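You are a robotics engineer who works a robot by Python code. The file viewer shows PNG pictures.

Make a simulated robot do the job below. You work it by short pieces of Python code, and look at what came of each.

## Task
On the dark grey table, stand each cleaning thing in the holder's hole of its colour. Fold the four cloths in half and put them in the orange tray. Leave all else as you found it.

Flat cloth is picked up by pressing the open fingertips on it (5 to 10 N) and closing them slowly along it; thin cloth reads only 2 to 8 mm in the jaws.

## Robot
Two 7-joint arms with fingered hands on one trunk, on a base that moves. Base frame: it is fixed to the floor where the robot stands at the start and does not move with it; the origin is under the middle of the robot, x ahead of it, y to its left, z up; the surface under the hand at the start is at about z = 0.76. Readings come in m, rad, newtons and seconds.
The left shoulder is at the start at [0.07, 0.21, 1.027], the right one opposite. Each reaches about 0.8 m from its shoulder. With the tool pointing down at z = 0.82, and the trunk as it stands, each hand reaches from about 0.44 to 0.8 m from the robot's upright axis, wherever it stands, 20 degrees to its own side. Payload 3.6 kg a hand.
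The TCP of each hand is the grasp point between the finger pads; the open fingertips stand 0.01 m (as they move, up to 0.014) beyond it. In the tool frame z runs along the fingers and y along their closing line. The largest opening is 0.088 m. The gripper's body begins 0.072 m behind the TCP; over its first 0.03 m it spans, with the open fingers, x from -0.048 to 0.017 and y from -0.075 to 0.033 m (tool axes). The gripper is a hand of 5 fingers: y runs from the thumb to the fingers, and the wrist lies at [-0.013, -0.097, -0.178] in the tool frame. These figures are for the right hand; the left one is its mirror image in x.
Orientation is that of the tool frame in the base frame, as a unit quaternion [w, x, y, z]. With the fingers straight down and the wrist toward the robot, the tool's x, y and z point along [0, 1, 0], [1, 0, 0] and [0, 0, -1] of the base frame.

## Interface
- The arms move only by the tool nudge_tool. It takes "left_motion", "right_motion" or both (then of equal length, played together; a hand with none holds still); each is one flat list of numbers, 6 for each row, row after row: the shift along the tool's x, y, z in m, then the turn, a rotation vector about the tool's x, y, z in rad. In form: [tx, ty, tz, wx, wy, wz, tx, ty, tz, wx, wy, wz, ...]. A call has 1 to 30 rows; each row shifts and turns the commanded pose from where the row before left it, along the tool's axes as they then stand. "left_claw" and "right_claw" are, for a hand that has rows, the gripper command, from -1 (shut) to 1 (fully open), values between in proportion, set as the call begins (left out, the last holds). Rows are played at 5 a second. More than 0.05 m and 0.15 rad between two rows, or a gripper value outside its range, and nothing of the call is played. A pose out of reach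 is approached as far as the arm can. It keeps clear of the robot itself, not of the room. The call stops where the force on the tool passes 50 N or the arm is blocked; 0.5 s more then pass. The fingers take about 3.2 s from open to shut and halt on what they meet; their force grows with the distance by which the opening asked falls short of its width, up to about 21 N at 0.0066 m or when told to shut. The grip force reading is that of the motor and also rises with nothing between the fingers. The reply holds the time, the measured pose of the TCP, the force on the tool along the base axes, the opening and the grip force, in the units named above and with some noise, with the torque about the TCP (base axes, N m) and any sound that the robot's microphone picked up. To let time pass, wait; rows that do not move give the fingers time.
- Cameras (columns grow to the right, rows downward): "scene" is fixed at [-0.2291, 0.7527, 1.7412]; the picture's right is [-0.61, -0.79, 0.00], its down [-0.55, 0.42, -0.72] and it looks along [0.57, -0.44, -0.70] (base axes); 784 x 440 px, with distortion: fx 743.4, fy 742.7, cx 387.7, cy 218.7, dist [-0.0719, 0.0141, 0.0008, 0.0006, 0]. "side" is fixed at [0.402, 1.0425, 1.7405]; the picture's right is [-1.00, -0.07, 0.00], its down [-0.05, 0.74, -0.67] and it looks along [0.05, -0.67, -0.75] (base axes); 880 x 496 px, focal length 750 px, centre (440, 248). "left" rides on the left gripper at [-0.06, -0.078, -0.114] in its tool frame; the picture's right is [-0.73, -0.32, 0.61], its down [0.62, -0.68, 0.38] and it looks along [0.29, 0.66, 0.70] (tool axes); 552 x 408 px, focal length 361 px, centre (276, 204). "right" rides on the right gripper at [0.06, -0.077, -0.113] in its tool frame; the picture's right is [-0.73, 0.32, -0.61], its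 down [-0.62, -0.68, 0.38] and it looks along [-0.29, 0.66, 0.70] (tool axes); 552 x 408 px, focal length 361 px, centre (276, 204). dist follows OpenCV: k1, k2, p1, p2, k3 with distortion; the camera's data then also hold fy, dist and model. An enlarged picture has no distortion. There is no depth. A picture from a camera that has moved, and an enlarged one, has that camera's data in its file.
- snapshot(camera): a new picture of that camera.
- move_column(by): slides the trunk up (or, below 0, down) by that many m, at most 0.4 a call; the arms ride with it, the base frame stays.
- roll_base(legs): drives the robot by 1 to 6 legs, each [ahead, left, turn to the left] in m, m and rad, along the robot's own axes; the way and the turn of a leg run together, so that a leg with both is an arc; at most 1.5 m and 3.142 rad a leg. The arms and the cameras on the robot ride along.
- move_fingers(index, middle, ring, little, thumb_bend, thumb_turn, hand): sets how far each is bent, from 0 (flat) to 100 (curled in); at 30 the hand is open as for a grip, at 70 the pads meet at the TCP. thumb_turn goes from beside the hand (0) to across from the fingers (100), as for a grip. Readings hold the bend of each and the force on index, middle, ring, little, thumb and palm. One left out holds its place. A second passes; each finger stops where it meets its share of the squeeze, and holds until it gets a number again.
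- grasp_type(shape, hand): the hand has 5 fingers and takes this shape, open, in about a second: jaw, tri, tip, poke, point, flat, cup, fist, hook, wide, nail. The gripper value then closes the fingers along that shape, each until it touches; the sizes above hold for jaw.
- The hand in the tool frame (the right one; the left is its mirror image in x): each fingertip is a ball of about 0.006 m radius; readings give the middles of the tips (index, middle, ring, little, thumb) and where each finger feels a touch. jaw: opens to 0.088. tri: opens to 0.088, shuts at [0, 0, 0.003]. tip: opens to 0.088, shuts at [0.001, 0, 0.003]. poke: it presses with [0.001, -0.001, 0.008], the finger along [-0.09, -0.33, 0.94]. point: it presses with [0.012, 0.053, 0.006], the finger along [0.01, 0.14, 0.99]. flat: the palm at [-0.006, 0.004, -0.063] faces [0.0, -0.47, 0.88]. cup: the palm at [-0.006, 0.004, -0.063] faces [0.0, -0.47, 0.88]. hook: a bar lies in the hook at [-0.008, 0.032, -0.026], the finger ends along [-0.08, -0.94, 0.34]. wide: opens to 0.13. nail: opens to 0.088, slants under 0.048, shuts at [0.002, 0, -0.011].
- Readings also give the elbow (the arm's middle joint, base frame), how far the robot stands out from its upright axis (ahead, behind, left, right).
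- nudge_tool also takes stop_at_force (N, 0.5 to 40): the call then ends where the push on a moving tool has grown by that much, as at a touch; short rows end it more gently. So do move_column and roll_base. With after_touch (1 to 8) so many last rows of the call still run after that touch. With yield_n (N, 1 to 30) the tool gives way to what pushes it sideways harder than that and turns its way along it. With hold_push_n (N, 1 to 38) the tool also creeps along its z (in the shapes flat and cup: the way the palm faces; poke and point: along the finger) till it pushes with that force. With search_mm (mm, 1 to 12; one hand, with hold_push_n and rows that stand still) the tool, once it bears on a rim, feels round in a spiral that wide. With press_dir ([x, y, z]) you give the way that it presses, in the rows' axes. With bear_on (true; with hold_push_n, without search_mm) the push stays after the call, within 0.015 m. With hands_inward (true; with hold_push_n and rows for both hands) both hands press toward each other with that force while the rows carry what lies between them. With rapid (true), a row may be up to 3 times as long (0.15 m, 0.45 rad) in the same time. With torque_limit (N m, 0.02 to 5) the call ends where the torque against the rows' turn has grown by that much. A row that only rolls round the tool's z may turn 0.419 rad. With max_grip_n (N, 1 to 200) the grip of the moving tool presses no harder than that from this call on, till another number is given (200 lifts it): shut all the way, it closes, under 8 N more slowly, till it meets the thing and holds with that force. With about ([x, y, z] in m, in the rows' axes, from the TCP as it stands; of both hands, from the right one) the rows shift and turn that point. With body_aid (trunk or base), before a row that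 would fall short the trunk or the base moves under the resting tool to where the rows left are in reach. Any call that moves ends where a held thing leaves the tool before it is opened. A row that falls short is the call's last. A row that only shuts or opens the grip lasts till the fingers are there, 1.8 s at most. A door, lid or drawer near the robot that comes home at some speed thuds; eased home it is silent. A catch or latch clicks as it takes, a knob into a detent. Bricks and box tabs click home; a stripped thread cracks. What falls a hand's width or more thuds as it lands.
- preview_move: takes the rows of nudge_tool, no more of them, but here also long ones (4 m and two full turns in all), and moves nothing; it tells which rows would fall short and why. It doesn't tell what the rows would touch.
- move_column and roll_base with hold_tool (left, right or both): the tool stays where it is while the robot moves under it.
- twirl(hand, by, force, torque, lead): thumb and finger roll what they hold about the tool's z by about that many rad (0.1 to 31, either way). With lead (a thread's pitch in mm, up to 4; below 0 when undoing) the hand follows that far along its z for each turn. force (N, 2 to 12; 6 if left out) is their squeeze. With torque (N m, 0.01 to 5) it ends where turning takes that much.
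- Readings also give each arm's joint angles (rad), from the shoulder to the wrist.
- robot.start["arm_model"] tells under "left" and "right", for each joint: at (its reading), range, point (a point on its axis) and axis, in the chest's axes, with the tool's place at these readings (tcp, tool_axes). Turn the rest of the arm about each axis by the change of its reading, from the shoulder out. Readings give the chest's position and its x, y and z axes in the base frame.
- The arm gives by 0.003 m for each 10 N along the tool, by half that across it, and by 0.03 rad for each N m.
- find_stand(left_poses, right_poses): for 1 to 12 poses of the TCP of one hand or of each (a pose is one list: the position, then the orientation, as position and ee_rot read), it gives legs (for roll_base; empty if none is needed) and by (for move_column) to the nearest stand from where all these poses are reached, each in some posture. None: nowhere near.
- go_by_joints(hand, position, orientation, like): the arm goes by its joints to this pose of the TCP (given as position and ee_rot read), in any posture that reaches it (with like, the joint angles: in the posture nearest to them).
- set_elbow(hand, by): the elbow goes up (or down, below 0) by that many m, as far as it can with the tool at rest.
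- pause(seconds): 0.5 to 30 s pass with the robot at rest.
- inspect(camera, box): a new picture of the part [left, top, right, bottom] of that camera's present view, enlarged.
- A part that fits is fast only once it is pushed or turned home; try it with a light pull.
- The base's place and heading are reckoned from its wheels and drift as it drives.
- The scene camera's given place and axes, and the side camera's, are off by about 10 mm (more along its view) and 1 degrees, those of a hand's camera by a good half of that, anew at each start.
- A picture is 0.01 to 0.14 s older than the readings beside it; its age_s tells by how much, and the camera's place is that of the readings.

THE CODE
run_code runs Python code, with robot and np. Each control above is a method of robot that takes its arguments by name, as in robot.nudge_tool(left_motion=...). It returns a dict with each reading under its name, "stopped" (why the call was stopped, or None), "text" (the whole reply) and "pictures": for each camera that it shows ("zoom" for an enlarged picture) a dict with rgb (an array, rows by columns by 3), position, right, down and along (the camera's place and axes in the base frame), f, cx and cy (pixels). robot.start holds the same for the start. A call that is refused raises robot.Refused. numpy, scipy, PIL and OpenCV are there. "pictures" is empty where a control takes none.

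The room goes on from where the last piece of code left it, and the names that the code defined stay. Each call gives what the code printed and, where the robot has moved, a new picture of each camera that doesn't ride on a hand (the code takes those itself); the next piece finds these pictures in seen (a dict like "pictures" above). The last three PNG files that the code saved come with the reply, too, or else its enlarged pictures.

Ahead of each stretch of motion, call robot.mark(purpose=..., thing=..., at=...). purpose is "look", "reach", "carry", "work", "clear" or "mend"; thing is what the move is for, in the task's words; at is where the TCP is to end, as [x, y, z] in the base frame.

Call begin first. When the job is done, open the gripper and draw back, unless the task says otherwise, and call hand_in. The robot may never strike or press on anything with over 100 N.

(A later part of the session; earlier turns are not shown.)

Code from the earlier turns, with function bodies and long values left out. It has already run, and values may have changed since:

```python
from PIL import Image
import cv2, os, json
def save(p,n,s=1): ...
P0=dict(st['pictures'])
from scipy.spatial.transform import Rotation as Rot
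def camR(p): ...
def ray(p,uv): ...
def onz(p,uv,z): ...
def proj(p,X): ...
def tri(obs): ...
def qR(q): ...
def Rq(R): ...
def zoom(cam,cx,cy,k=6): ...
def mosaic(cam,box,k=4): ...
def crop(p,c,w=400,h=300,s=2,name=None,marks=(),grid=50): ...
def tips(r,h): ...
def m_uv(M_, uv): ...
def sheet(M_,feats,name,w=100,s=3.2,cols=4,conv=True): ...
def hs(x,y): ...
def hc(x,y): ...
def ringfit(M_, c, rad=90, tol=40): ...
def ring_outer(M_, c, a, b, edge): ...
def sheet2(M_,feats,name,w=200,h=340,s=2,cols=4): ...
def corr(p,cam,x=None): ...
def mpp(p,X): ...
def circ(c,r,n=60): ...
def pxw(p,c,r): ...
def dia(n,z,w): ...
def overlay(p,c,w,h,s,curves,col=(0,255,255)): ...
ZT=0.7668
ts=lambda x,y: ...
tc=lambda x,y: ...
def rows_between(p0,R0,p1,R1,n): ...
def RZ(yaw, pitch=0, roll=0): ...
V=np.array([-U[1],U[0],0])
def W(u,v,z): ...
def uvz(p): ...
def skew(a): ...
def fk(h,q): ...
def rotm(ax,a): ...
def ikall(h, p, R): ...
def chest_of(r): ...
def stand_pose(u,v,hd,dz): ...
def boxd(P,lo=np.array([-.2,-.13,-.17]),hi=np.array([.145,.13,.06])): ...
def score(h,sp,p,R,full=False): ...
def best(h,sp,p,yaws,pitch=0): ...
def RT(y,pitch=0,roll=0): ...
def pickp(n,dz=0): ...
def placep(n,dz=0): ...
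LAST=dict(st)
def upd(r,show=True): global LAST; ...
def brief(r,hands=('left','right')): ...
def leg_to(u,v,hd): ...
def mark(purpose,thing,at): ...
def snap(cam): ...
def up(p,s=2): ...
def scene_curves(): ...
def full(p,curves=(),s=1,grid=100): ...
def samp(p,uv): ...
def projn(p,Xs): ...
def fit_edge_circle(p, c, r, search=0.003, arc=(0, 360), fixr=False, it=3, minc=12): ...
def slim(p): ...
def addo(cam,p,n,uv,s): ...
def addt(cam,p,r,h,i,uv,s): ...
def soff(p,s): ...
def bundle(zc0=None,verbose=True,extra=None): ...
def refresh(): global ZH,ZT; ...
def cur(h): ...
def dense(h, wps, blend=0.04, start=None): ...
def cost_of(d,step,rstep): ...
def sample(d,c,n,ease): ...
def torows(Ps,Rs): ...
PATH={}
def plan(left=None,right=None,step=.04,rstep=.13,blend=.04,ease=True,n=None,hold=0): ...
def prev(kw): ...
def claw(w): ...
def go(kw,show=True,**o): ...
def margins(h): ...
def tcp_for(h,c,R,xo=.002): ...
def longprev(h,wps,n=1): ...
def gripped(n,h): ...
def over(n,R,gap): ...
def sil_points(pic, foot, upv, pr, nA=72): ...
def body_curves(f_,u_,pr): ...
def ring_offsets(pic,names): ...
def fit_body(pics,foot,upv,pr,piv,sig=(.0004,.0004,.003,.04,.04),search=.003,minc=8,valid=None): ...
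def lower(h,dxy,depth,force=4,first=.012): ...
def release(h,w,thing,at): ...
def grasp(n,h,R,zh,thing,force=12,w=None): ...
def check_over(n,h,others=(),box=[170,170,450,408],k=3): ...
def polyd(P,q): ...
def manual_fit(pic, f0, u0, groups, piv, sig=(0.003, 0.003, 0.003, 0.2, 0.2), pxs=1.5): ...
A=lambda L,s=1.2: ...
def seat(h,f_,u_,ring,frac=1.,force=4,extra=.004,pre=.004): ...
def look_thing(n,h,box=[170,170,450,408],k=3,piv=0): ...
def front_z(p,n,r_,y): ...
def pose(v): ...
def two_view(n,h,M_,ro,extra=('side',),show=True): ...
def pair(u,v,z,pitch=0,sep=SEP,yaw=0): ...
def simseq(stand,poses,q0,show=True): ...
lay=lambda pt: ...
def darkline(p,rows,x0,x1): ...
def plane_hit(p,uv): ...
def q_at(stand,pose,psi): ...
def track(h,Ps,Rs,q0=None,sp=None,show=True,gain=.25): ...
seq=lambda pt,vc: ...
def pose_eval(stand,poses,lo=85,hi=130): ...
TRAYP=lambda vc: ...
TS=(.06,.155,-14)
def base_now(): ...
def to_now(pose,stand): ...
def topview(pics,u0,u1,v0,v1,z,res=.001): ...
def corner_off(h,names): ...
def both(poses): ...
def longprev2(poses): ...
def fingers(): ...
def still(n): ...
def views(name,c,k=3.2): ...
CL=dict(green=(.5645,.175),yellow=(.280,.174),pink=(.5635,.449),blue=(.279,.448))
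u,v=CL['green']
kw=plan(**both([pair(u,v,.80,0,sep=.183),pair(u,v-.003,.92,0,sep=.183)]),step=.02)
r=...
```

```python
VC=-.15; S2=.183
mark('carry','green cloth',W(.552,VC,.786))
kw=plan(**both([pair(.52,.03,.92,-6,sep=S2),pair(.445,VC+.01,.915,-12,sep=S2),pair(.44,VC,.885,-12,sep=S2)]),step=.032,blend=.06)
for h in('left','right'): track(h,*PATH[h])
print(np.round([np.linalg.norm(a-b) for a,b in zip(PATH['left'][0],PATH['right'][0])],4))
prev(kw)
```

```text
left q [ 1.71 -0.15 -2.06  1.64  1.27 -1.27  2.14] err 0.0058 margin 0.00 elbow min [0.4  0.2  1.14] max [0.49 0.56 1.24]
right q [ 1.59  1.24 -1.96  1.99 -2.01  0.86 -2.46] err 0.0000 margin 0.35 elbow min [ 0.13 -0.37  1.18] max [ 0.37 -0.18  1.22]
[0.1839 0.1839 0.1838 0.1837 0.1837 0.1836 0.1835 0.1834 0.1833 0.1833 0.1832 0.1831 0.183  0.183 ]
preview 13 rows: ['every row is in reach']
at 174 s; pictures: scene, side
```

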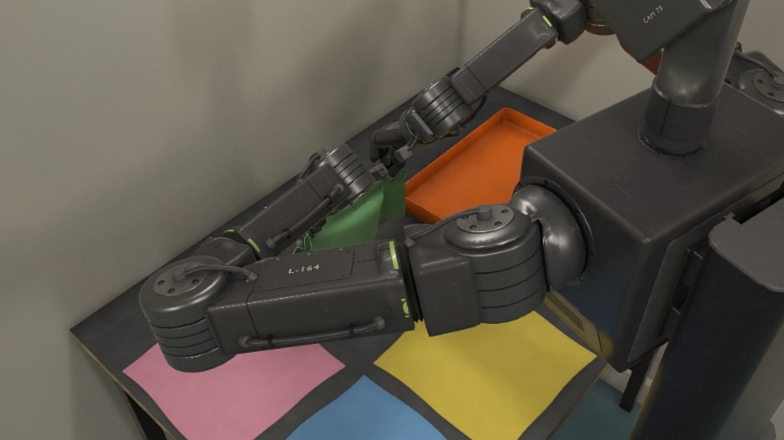

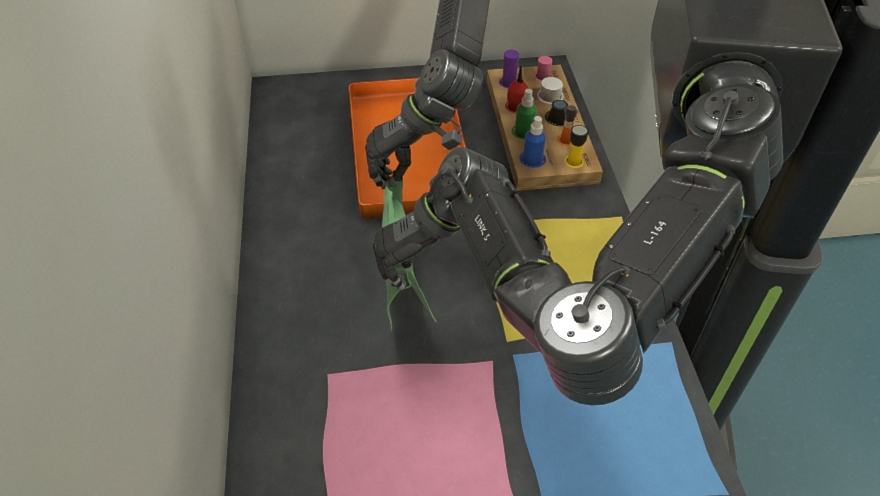

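```python
kw=plan(**both([pair(.56,.13,.918,-8,sep=S2),pair(.52,.03,.918,-12,sep=S2),pair(.445,VC+.01,.915,-14,sep=S2),pair(.44,VC,.885,-14,sep=S2)]),step=.032,blend=.06)
for h in('left','right'): track(h,*PATH[h])
if prev(kw): r=go(kw); print(r['stands out'])
views('a.png',W(.47,VC,.83),k=3.5)
```

```text
left q [ 1.69 -0.13 -2.04  1.62  1.29 -1.26  2.1 ] err 0.0014 margin 0.00 elbow min [0.4  0.21 1.14] max [0.49 0.56 1.23]
right q [ 1.59  1.22 -1.96  1.97 -1.97  0.89 -2.48] err 0.0000 margin 0.37 elbow min [ 0.14 -0.37  1.18] max [ 0.37 -0.18  1.22]
preview 13 rows: ['every row is in reach']
t 177.6 stopped: None
  > left joints allow a turn about the tool's z of: [1.396, -0.698]
  > right joints allow a turn about the tool's z of: [1.571, -0.175]
  left uvz [ 0.4395 -0.059   0.8849] yaw 0.1 tilt 13.9 F [0.6, -0.1, 0.0] w 0.0 g 21.4 q [1.56, -0.07, -1.9, 1.64, 1.16, -1.42, 2.06] elb [0.464 0.221 1.177]
  right uvz [ 0.4406 -0.2417  0.8828] yaw 0.2 tilt 13.8 F [0.2, 0.1, 0.7] w 0.002 g 21.2 q [1.74, 1.19, -2.14, 1.98, -1.96, 0.83, -2.45] elb [ 0.143 -0.366  1.198]
[0.52, 0.27, 0.27, 0.56]
at 178 s; pictures: scene, side, a.png
```

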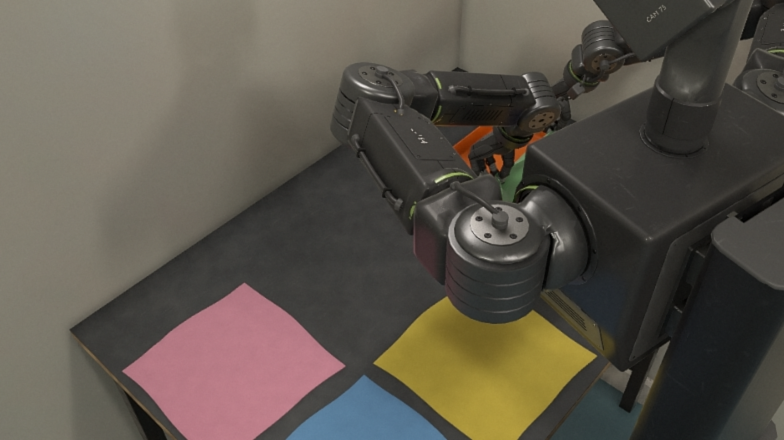

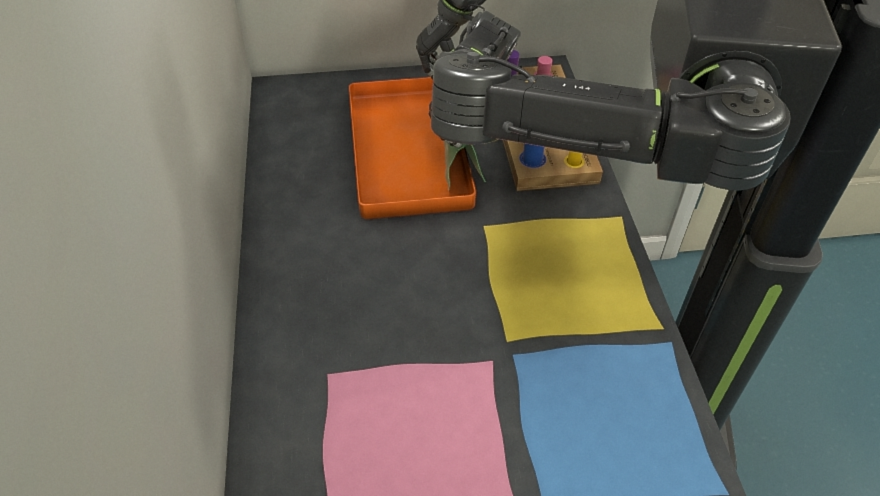

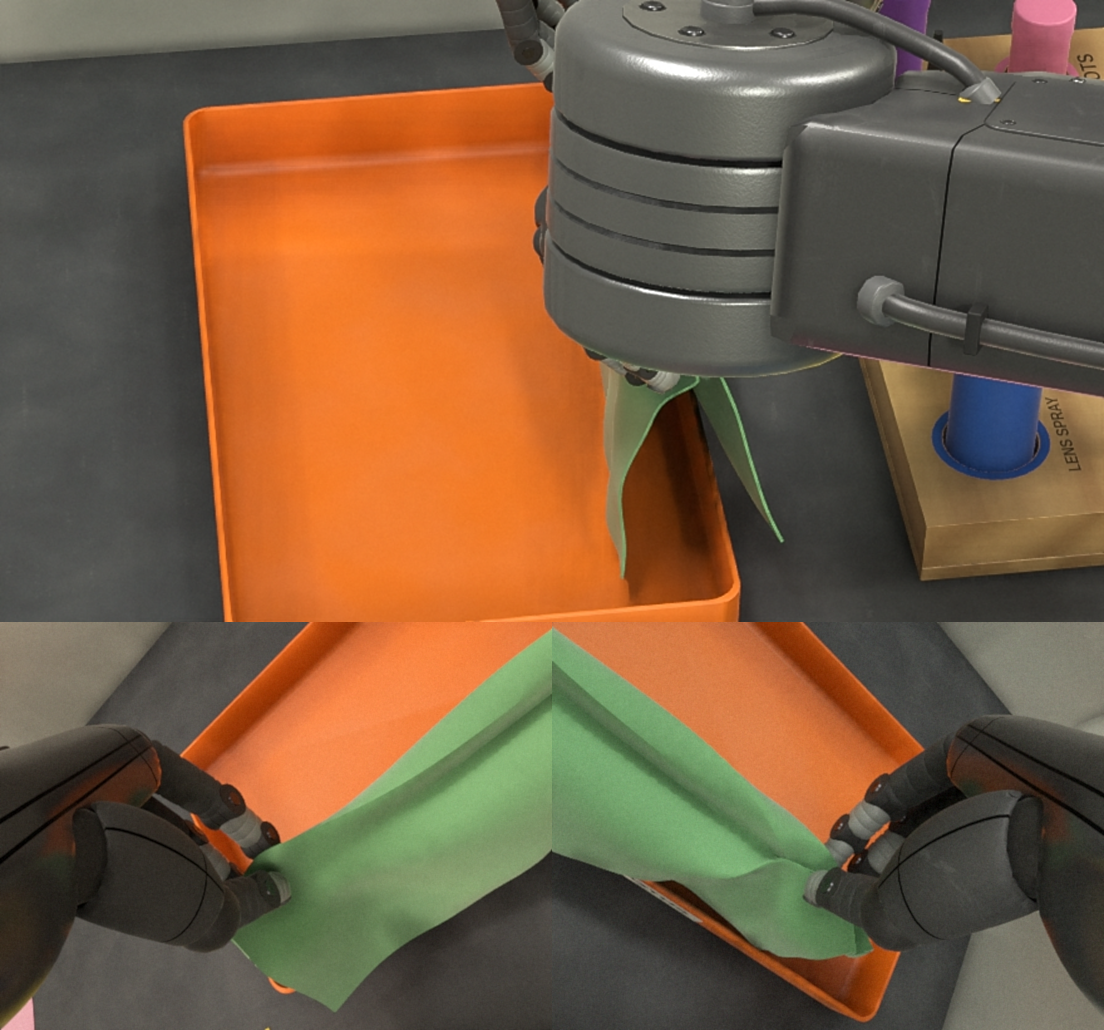

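```python
cs0=corr(P0['side'],'side')
def onv(p,uv,v): d=camR(p)@ray(p,uv); o=np.asarray(p['position']); return o+d*(v-o@V)/(d@V)
print(uvz(onv(cs0,(449.5,193),-.025)),uvz(onv(cs0,(485.5,182.5),-.025)))
mark('carry','green cloth',W(.552,VC,.786))
kw=plan(**both([pair(.458,VC,.864,-15,sep=S2),pair(.508,VC,.833,-17,sep=S2),pair(.552,VC,.786,-18,sep=S2)]),step=.014,blend=.03)
for h in('left','right'): track(h,*PATH[h])
if prev(kw): r=go(kw)
views('a.png',W(.5,VC,.8),k=3.5)
```

```text
[ 0.454 -0.025  0.782] [ 0.3884 -0.025   0.8012]
left q [ 1.31 -0.1  -1.92  1.02  1.14 -1.14  1.58] err 0.0000 margin 0.09 elbow min [0.45 0.21 1.1 ] max [0.46 0.22 1.19]
right q [ 1.31  0.74 -1.83  1.27 -1.78  0.79 -2.74] err 0.0000 margin 0.26 elbow min [ 0.14 -0.37  1.12] max [ 0.26 -0.31  1.19]
preview 13 rows: ['every row is in reach']
t 180.7 stopped: None
  > left joints allow a turn about the tool's z of: [1.745, -0.524]
  > right joints allow a turn about the tool's z of: [1.571, 0.0]
  left uvz [ 0.5523 -0.0588  0.7858] yaw -0.4 tilt 18.1 F [0.6, 0.0, -0.3] w 0.0 g 21.6 q [1.2, -0.07, -1.72, 1.03, 0.96, -1.24, 1.52] elb [0.441 0.225 1.078]
  right uvz [ 0.5519 -0.2415  0.7862] yaw 0.3 tilt 18.0 F [0.3, 0.1, 0.5] w 0.002 g 20.8 q [1.44, 0.72, -2.07, 1.28, -1.65, 0.67, -2.72] elb [ 0.27  -0.302  1.146]
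at 181 s; pictures: scene, side, a.png
```

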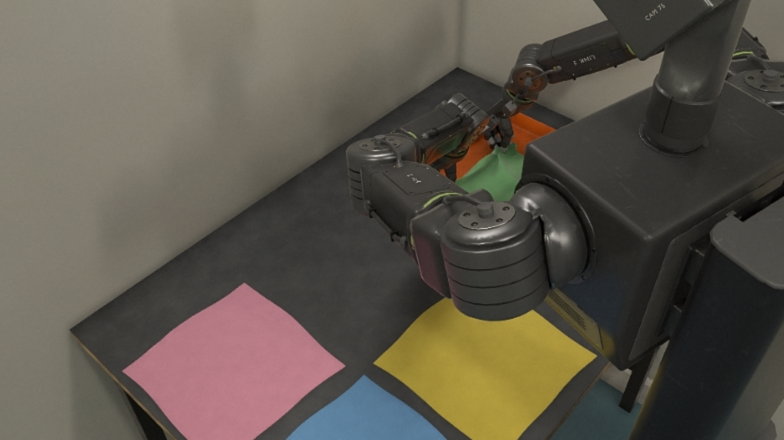

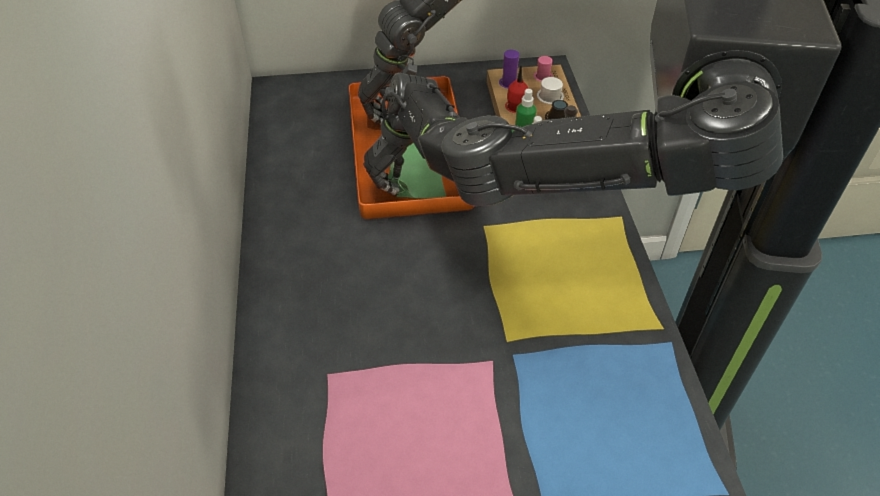

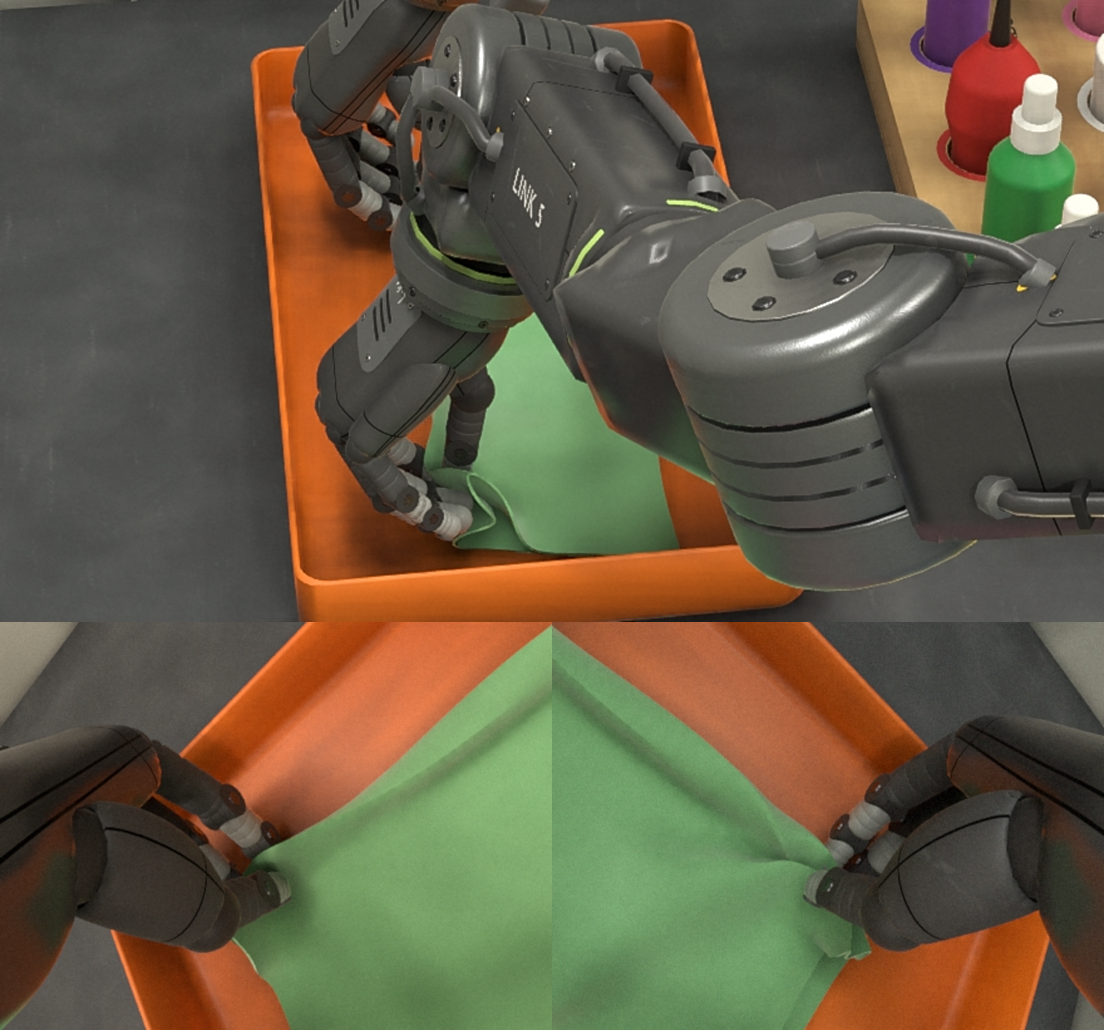

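```python
mark('clear','green cloth',W(.56,VC,.88))
r=go(still(1),left_claw=claw(.03),right_claw=claw(.03)); views('b.png',W(.5,VC,.8),k=3.5)
kw=plan(**both([pair(.56,VC,.82,-15),pair(.555,VC+.01,.87,-10)]),step=.02)
if prev(kw): r=go(kw)
views('a.png',W(.5,VC,.8),k=3.5)
```

```text
t 182.0 stopped: None
  > left joints allow a turn about the tool's z of: [1.745, -0.524]
  > right joints allow a turn about the tool's z of: [1.571, 0.0]
  left uvz [ 0.5525 -0.0586  0.7857] yaw -0.2 tilt 18.1 F [0.8, 0.0, -0.4] w 0.0299 g 0.2 q [1.2, -0.07, -1.73, 1.03, 0.96, -1.24, 1.52] elb [0.442 0.225 1.078]
  right uvz [ 0.5518 -0.2417  0.7863] yaw 0.3 tilt 17.9 F [0.3, -0.5, 0.8] w 0.0315 g 0.1 q [1.44, 0.72, -2.07, 1.28, -1.66, 0.67, -2.72] elb [ 0.27  -0.302  1.146]
preview 6 rows: ['every row is in reach']
t 183.8 stopped: None
  > left joints allow a turn about the tool's z of: [2.269, -0.698]
  > right joints allow a turn about the tool's z of: [1.745, -0.175]
  left uvz [ 0.5549 -0.047   0.87  ] yaw 0.0 tilt 9.9 F [0.5, -0.4, 0.0] w 0.03 g 0.0 q [1.51, 0.0, -1.92, 1.37, 1.08, -1.27, 1.78] elb [0.471 0.243 1.164]
  right uvz [ 0.5555 -0.2326  0.8701] yaw -0.2 tilt 10.1 F [0.5, 0.3, 0.2] w 0.0312 g 0.1 q [1.64, 0.86, -2.08, 1.57, -1.83, 0.7, -2.5] elb [ 0.24  -0.327  1.193]
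at 184 s; pictures: scene, side, b.png, a.png
```

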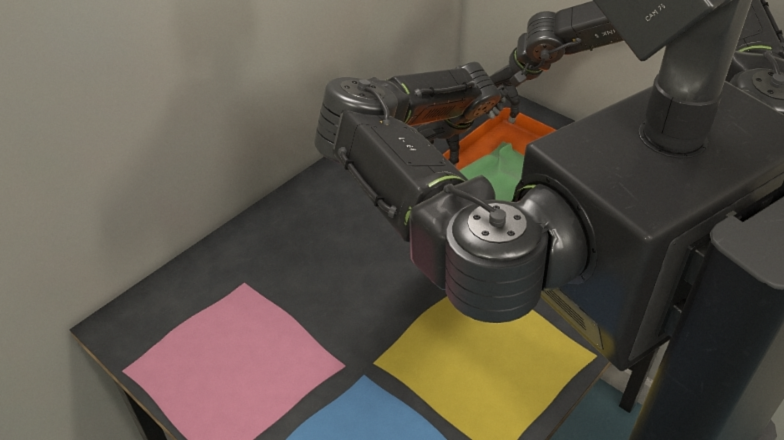

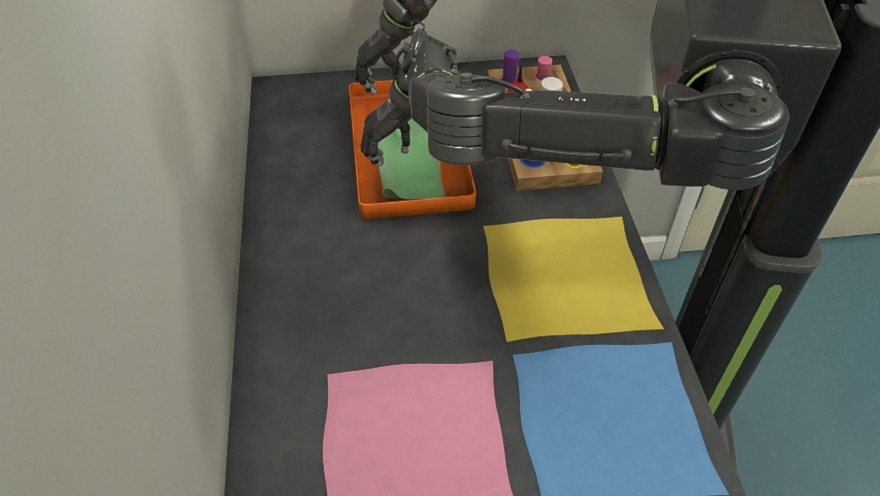

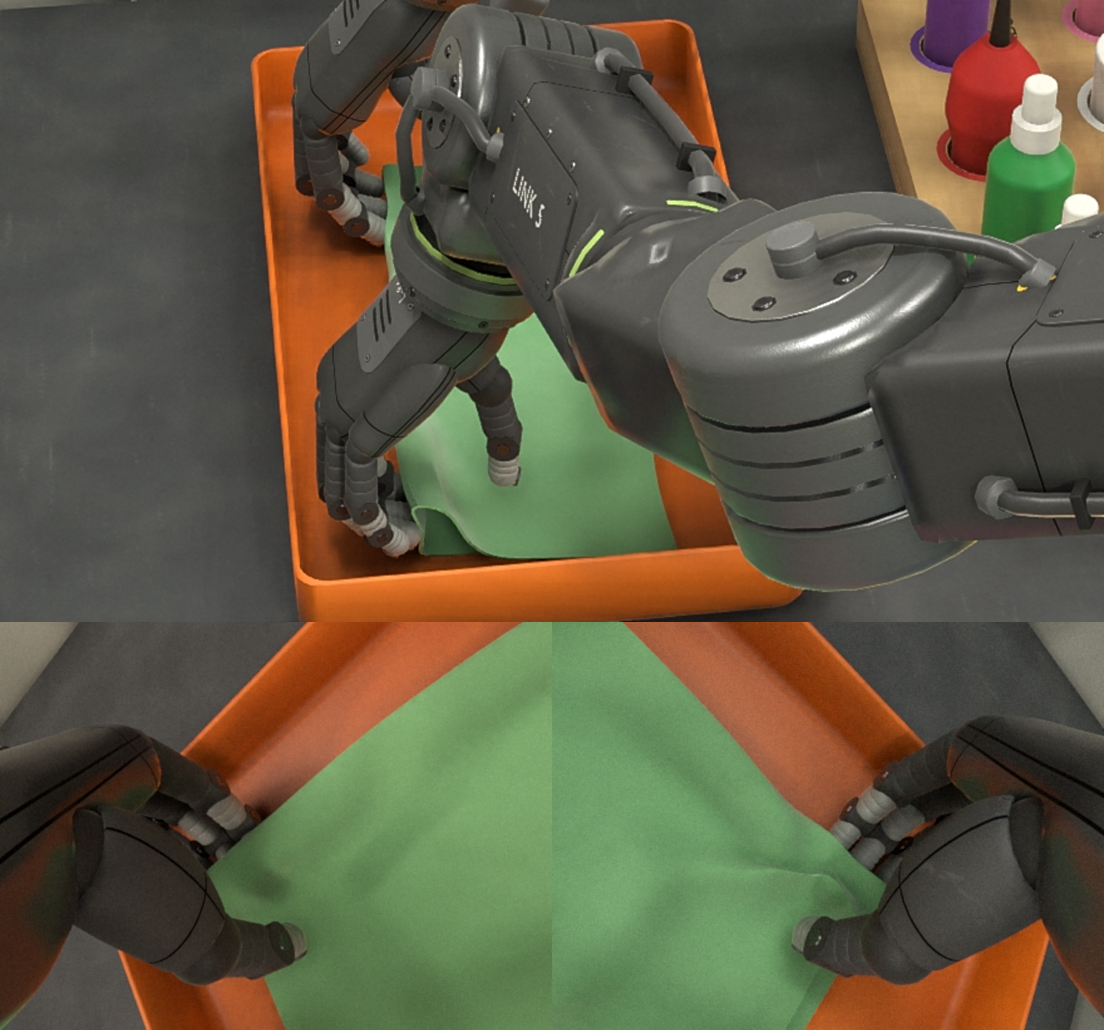

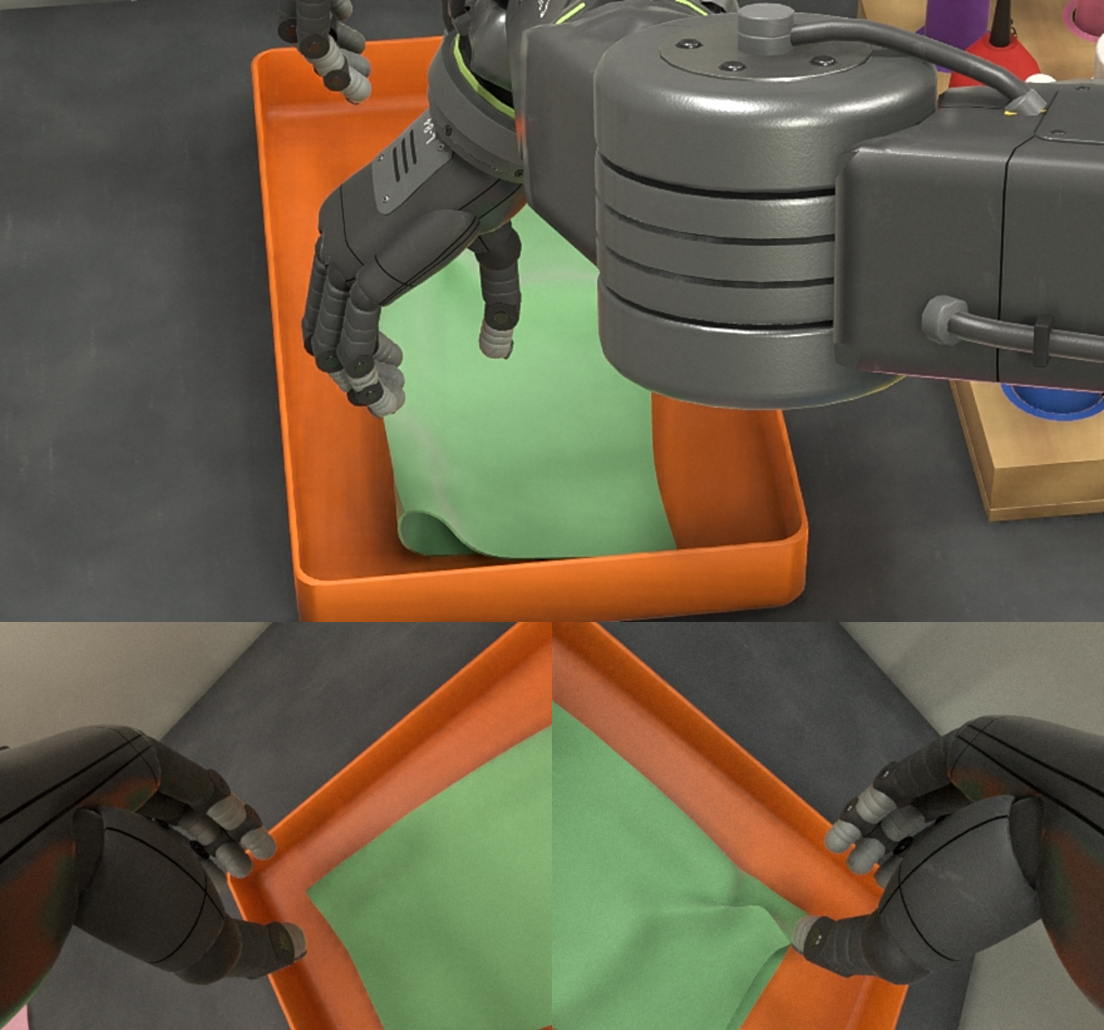

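```python
for nm in('pink','yellow','blue'):
    u,v=CL[nm]; res=[]
    for su in np.arange(-.24,.07,.03):
        for sv in(.155,.2,.25,.3,.35):
            for hd in(-14,-7,0,7,14,21):
                if su>-.13 and sv>.21: continue
                a=pose_eval((su,sv,hd,.165),[pair(u,v,.77),pair(u,v,.90,-4)],85,120); m=min(a['left'][0],a['right'][0])
                res.append((min(m,.27)-.25*np.hypot(su-TS[0],sv-TS[1])-.001*abs(hd-TS[2]),(round(su,2),sv,hd),np.round([a['left'][0],a['right'][0]],2)))
    res.sort(key=lambda r:-r[0]); print(nm,[(tuple(map(float,r[1])),r[2].tolist()) for r in res[:5]])
```

```text
pink [((0.03, 0.2, 7.0), [0.61, 0.3]), ((0.03, 0.155, 14.0), [0.67, 0.29]), ((0.06, 0.2, 7.0), [0.6, 0.27]), ((0.0, 0.2, 7.0), [0.63, 0.27]), ((0.03, 0.2, 14.0), [0.63, 0.29])]
yellow [((-0.24, 0.155, -14.0), [0.29, 0.37]), ((-0.24, 0.2, -14.0), [0.31, 0.33]), ((-0.24, 0.25, -14.0), [0.28, 0.3]), ((-0.24, 0.155, -7.0), [0.35, 0.31]), ((-0.24, 0.2, -7.0), [0.34, 0.28])]
blue [((-0.21, 0.3, -7.0), [0.36, 0.31]), ((-0.21, 0.25, 0.0), [0.49, 0.28]), ((-0.24, 0.35, -14.0), [0.35, 0.32]), ((-0.21, 0.35, -7.0), [0.34, 0.34]), ((-0.24, 0.3, -7.0), [0.44, 0.32])]
at 184 s; pictures: none, as the robot has not moved
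```

```python
def plan_pair(wps,step=.035,rstep=.11,blend=.05,ease=True):
    # wps: list of pair poses; the two hands move as one, their middle on a rounded path
    (pl,Rl),(pr,Rr)=cur('left'),cur('right'); mid=lambda a,b:a@Rot.from_rotvec(Rot.from_matrix(a.T@b).as_rotvec()/2).as_matrix()
    c0,R0=(pl+pr)/2,mid(Rl,Rr); w=[((x['left'][0]+x['right'][0])/2,x['left'][1]) for x in wps]
    d_=dense('left',w,blend,start=(c0,R0)); c=cost_of(d_,step,rstep); n=int(np.ceil(c[-1]+(1.45 if ease and c[-1]>2.5 else 0))); Ps,Rs=sample(d_,c,max(n,1),ease and c[-1]>2.5); out={}
    for h in('left','right'):
        p,R=cur(h); o0=R0.T@(p-c0); o1=w[-1][1].T@(wps[-1][h][0]-w[-1][0]); e0=Rot.from_matrix(R0.T@R).as_rotvec(); t=np.minimum(np.arange(len(Ps))/min(4,len(Ps)-1),1)
        PATH[h]=(np.array([P_+R_@(o0+(o1-o0)*k) for P_,R_,k in zip(Ps,Rs,t)]),np.array([R_@Rot.from_rotvec(e0*(1-k)).as_matrix() for R_,k in zip(Rs,t)])); out[h+'_motion']=torows(*PATH[h])
    return out
def tr2():
    for h in('left','right'): track(h,*PATH[h])
ST=dict(pink=(.03,.18,10),yellow=(-.23,.17,-10),blue=(-.21,.29,-5))
u,v=CL['pink']; mark('reach','pink cloth',W(u,v,.771))
tg=to_now(pair(u,v,.885),ST['pink']); print({h:uvz(tg[h][0]) for h in tg})
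kw=plan_pair([tg]); tr2()
if prev(kw):
    go(kw,left_claw=claw(.048),right_claw=claw(.048)); r=upd(robot.roll_base(legs=[leg_to(*ST['pink'])]))
    pl,a=corner_off('left',['p1','p2','p3']); pr,b=corner_off('right',['p1','p2','p3']); print(a,b)
    def trayview(name):
        a=corr(zoom('side',412,148,3.3),'side'); b=corr(zoom('scene',490,180,3),'scene')
        tv=topview([a,b],.39,.64,-.37,.03,ZT+.007,.00045); Image.fromarray(np.vstack([np.hstack(tv),np.hstack([cv2.resize(a['rgb'],(tv[0].shape[1],500)),cv2.resize(b['rgb'],(tv[0].shape[1],500))])])).save(name)
    trayview('tray.png')
```

```text
{'left': array([0.6958, 0.2752, 0.885 ]), 'right': array([0.6203, 0.1052, 0.885 ])}
left q [ 1.48  0.99 -1.85  1.65  1.01 -0.69  0.8 ] err 0.0000 margin 0.17 elbow min [0.43 0.24 1.17] max [0.49 0.53 1.18]
right q [ 1.56 -0.06 -1.99  1.33 -2.17  1.24 -1.33] err 0.0000 margin 0.17 elbow min [ 0.24 -0.33  1.17] max [ 0.39 -0.1   1.19]
preview 12 rows: ['every row is in reach']
t 187.6 stopped: None
  > left joints allow a turn about the tool's z of: [0.175, -1.92]
  > right joints allow a turn about the tool's z of: [0.698, -1.047]
  left uvz [0.6956 0.2753 0.8849] yaw -24.1 tilt 0.3 F [0.5, 0.1, 0.3] w 0.0467 g 0.1 q [1.7, 0.93, -2.16, 1.66, 1.03, -0.58, 0.94] elb [0.435 0.517 1.201]
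  right uvz [0.6203 0.1053 0.8849] yaw -23.8 tilt 0.1 F [0.4, 0.2, 0.1] w 0.0475 g 0.1 q [1.49, -0.02, -1.89, 1.35, -2.26, 1.31, -1.38] elb [ 0.382 -0.106  1.157]
t 189.4 stopped: None
  left uvz [0.5613 0.5427 0.8846] yaw 0.0 tilt 0.2 F [0.2, 0.3, 0.4] w 0.0467 g 0.1 q [1.7, 0.93, -2.16, 1.66, 1.03, -0.58, 0.94] elb [0.224 0.658 1.201]
  right uvz [0.5623 0.3567 0.8841] yaw 0.2 tilt 0.2 F [0.1, -0.1, 0.2] w 0.0475 g 0.0 q [1.49, -0.02, -1.89, 1.35, -2.26, 1.31, -1.38] elb [0.429 0.068 1.157]
[('p3', [-0.001, 0.0021])] [('p1', [-0.0024, 0.0029])]
at 189 s; pictures: scene, side, tray.png
```

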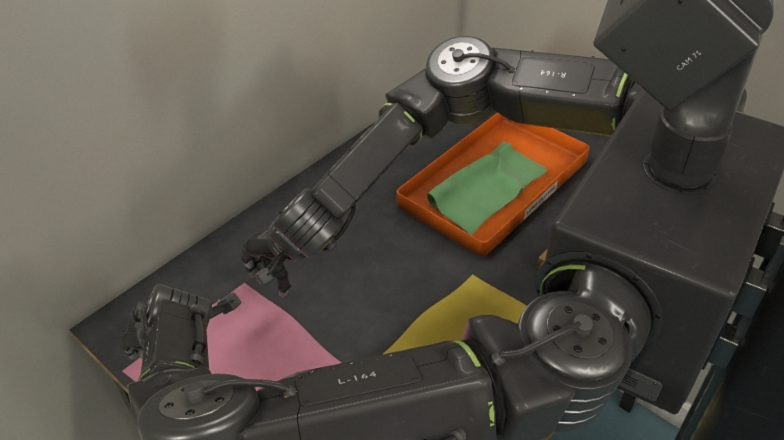

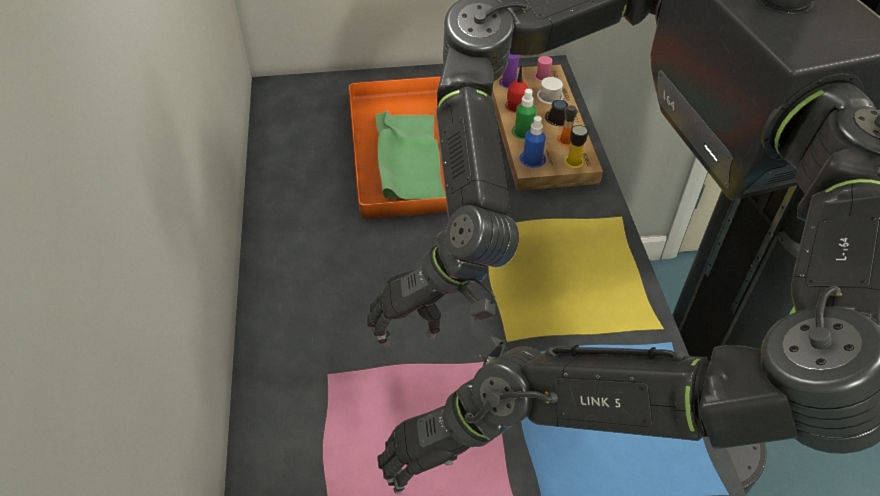

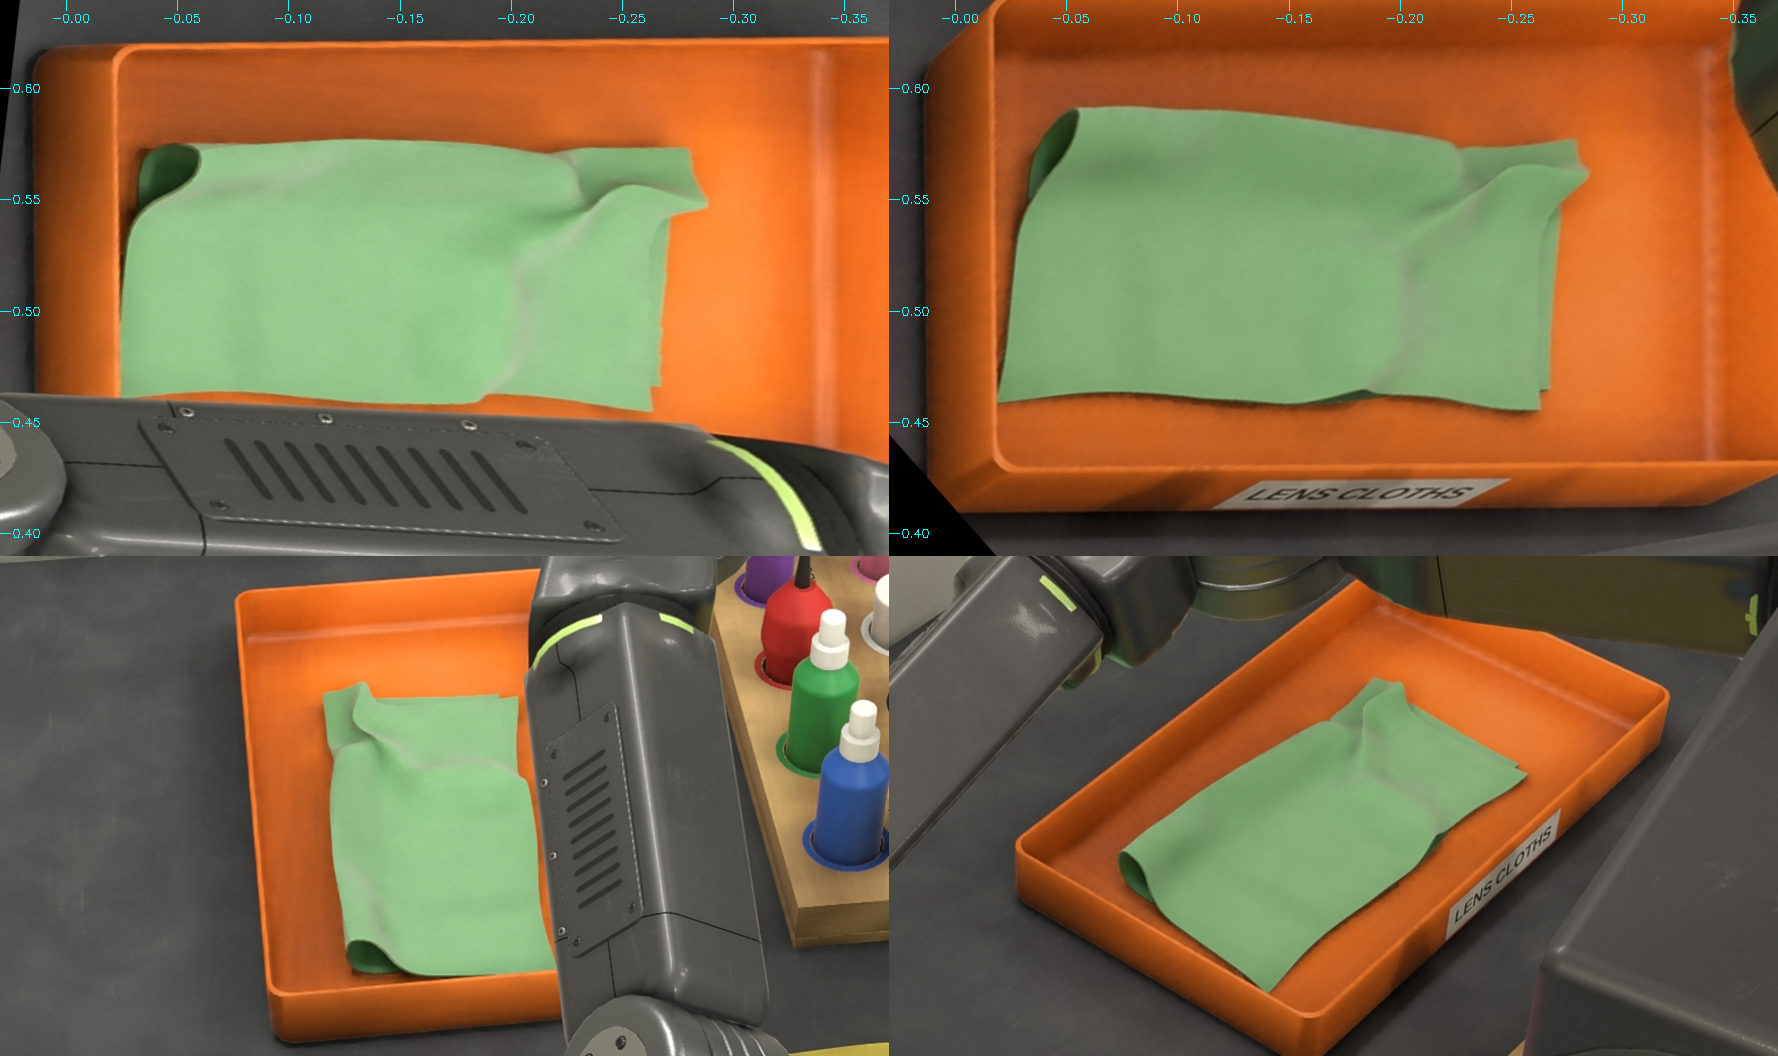

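```python
def pinch(nm,off=(0,0)):
    u,v=np.array(CL[nm])+off; mark('reach',nm+' cloth',W(u,v,.771))
    kw=plan_pair([pair(u,v,.7725,.7)],step=.03)
    if not prev(kw): return False
    go(kw,show=False); mark('work',nm+' cloth',W(u,v,.771))
    r=go(still(5),hold_push_n=7)
    if min(r['left_wrist_force'][2],r['right_wrist_force'][2])<4.5: r=go(still(4),hold_push_n=7)
    r=go(still(9),hold_push_n=7,left_claw=-1,right_claw=-1,max_grip_n=200); fingers(); views('b.png',W(u,v,.8)); return True
pinch('pink',(-.0015,.0025))
```

```text
preview 6 rows: ['every row is in reach']
t 192.8 stopped: None
  > left joints allow a turn about the tool's z of: [0.175, -2.094]
  > right joints allow a turn about the tool's z of: [0.524, -1.047]
  left uvz [0.5612 0.5449 0.7707] yaw 0.0 tilt 0.7 F [0.8, 1.3, 7.1] w 0.0478 g 0.1 q [1.37, 0.81, -2.08, 1.41, 0.72, -0.41, 1.14] elb [0.247 0.636 1.131]
  right uvz [0.5612 0.3587 0.7708] yaw 0.2 tilt 0.5 F [0.8, 0.3, 8.3] w 0.049 g 0.1 q [1.12, -0.08, -1.77, 1.06, -2.6, 1.21, -1.48] elb [0.393 0.081 1.055]
t 197.6 stopped: None
  > left joints allow a turn about the tool's z of: [0.175, -2.094]
  > right joints allow a turn about the tool's z of: [0.524, -1.047]
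  left uvz [0.5605 0.5442 0.7698] yaw 0.0 tilt 0.7 F [-2.5, 0.9, 7.1] w 0.0 g 20.7 q [1.36, 0.81, -2.08, 1.41, 0.72, -0.42, 1.14] elb [0.247 0.635 1.13 ]
  right uvz [0.5612 0.3588 0.7713] yaw 0.2 tilt 0.8 F [0.2, -0.1, 6.7] w 0.0 g 20.2 q [1.12, -0.08, -1.77, 1.06, -2.61, 1.21, -1.47] elb [0.393 0.081 1.055]
  left tips [[-0.0043, -0.002, 0.0015], [0.0068, -0.0014, 0.0009], [0.0225, -0.0011, 0.0001], [-0.0013, -0.0112, 0.0018]] f [0.1, 0.0, 0.0, 0.1, 0.0, 0.1]
  right tips [[0.0056, -0.0003, 0.0027], [-0.0088, -0.0009, 0.0036], [-0.023, -0.0007, -0.0001], [0.0002, -0.0116, 0.0018]] f [0.1, 0.1, 0.1, 0.0, 0.0, 0.1]
at 198 s; pictures: scene, side, b.png
```

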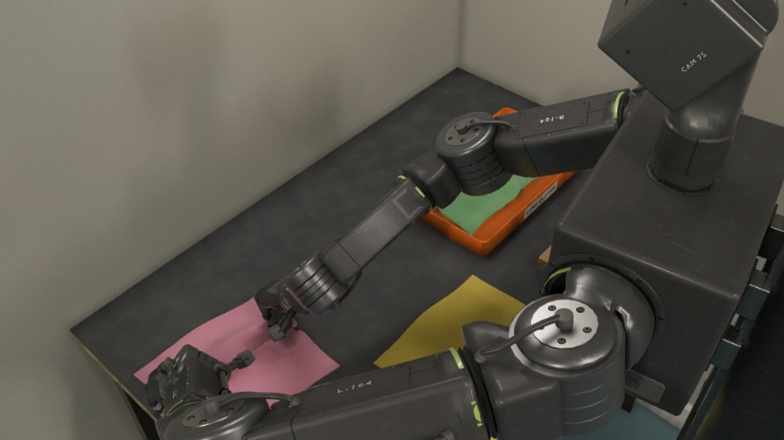

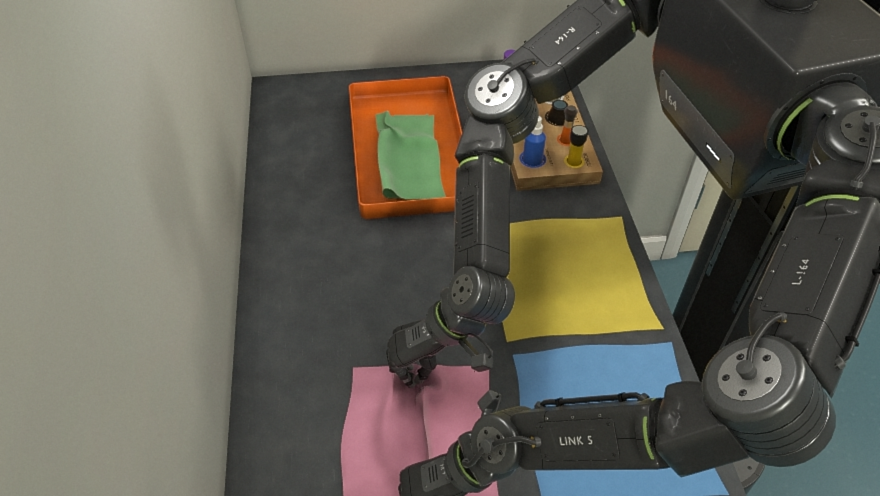

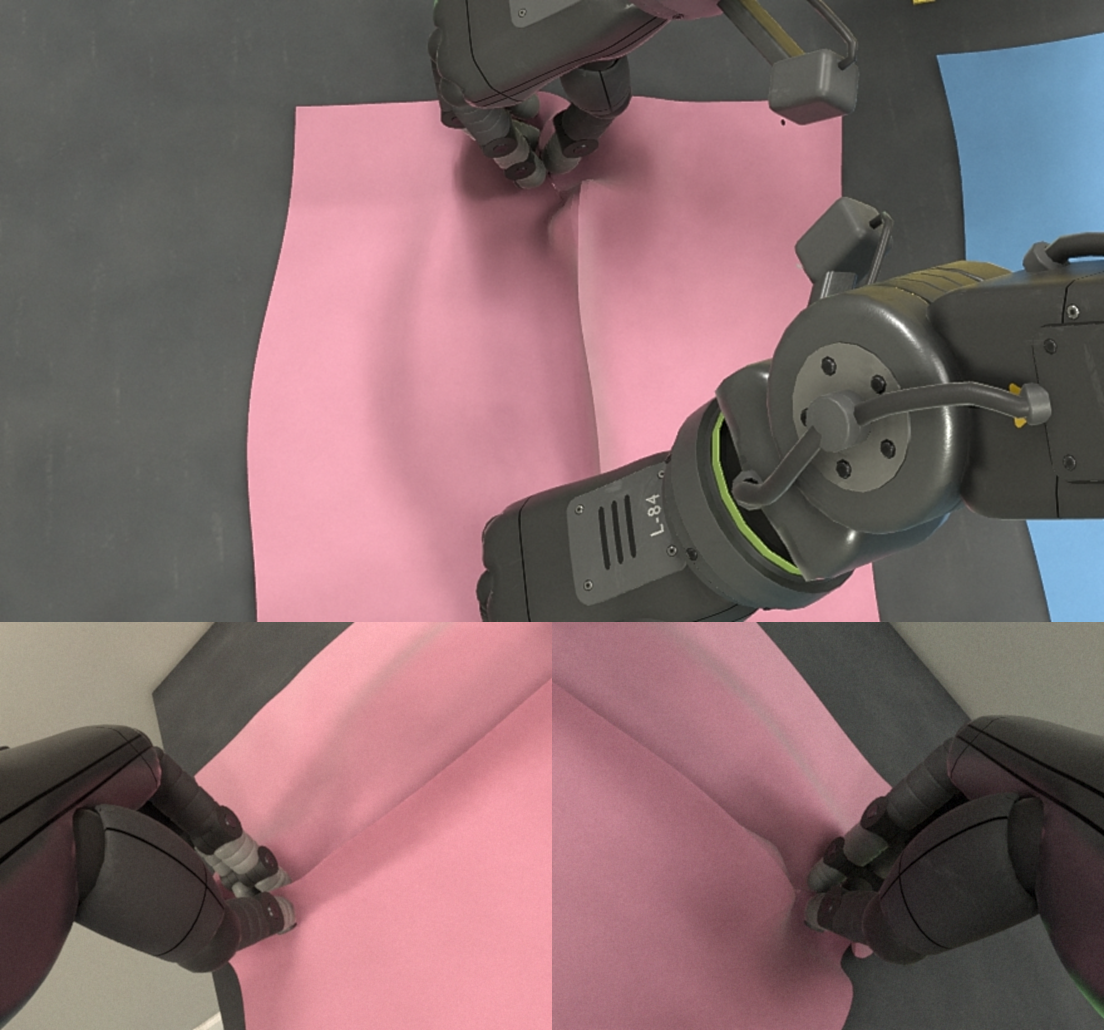

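```python
print(LAST['left_torque'],LAST['right_torque'],LAST['left_wrist_force'],LAST['right_wrist_force'])
def clothview(nm,name,k=2.2):
    u,v=CL[nm]; ps=[]
    for cam in('side','scene'):
        uv=proj(corr(P0[cam],cam),W(u,v,.77)); ps.append(corr(zoom(cam,uv[0],uv[1],k),cam))
    tv=topview(ps,u-.15,u+.15,v-.15,v+.15,ZT+.001,.0004); Image.fromarray(np.hstack(tv)).save(name); return ps
ps=clothview('pink','top.png')
```

```text
[0.01, 0.2, -0.02] [-0.01, 0.09, 0.02] [-2.5, 0.9, 7.1] [0.2, -0.1, 6.7]
at 198 s; pictures: top.png
```

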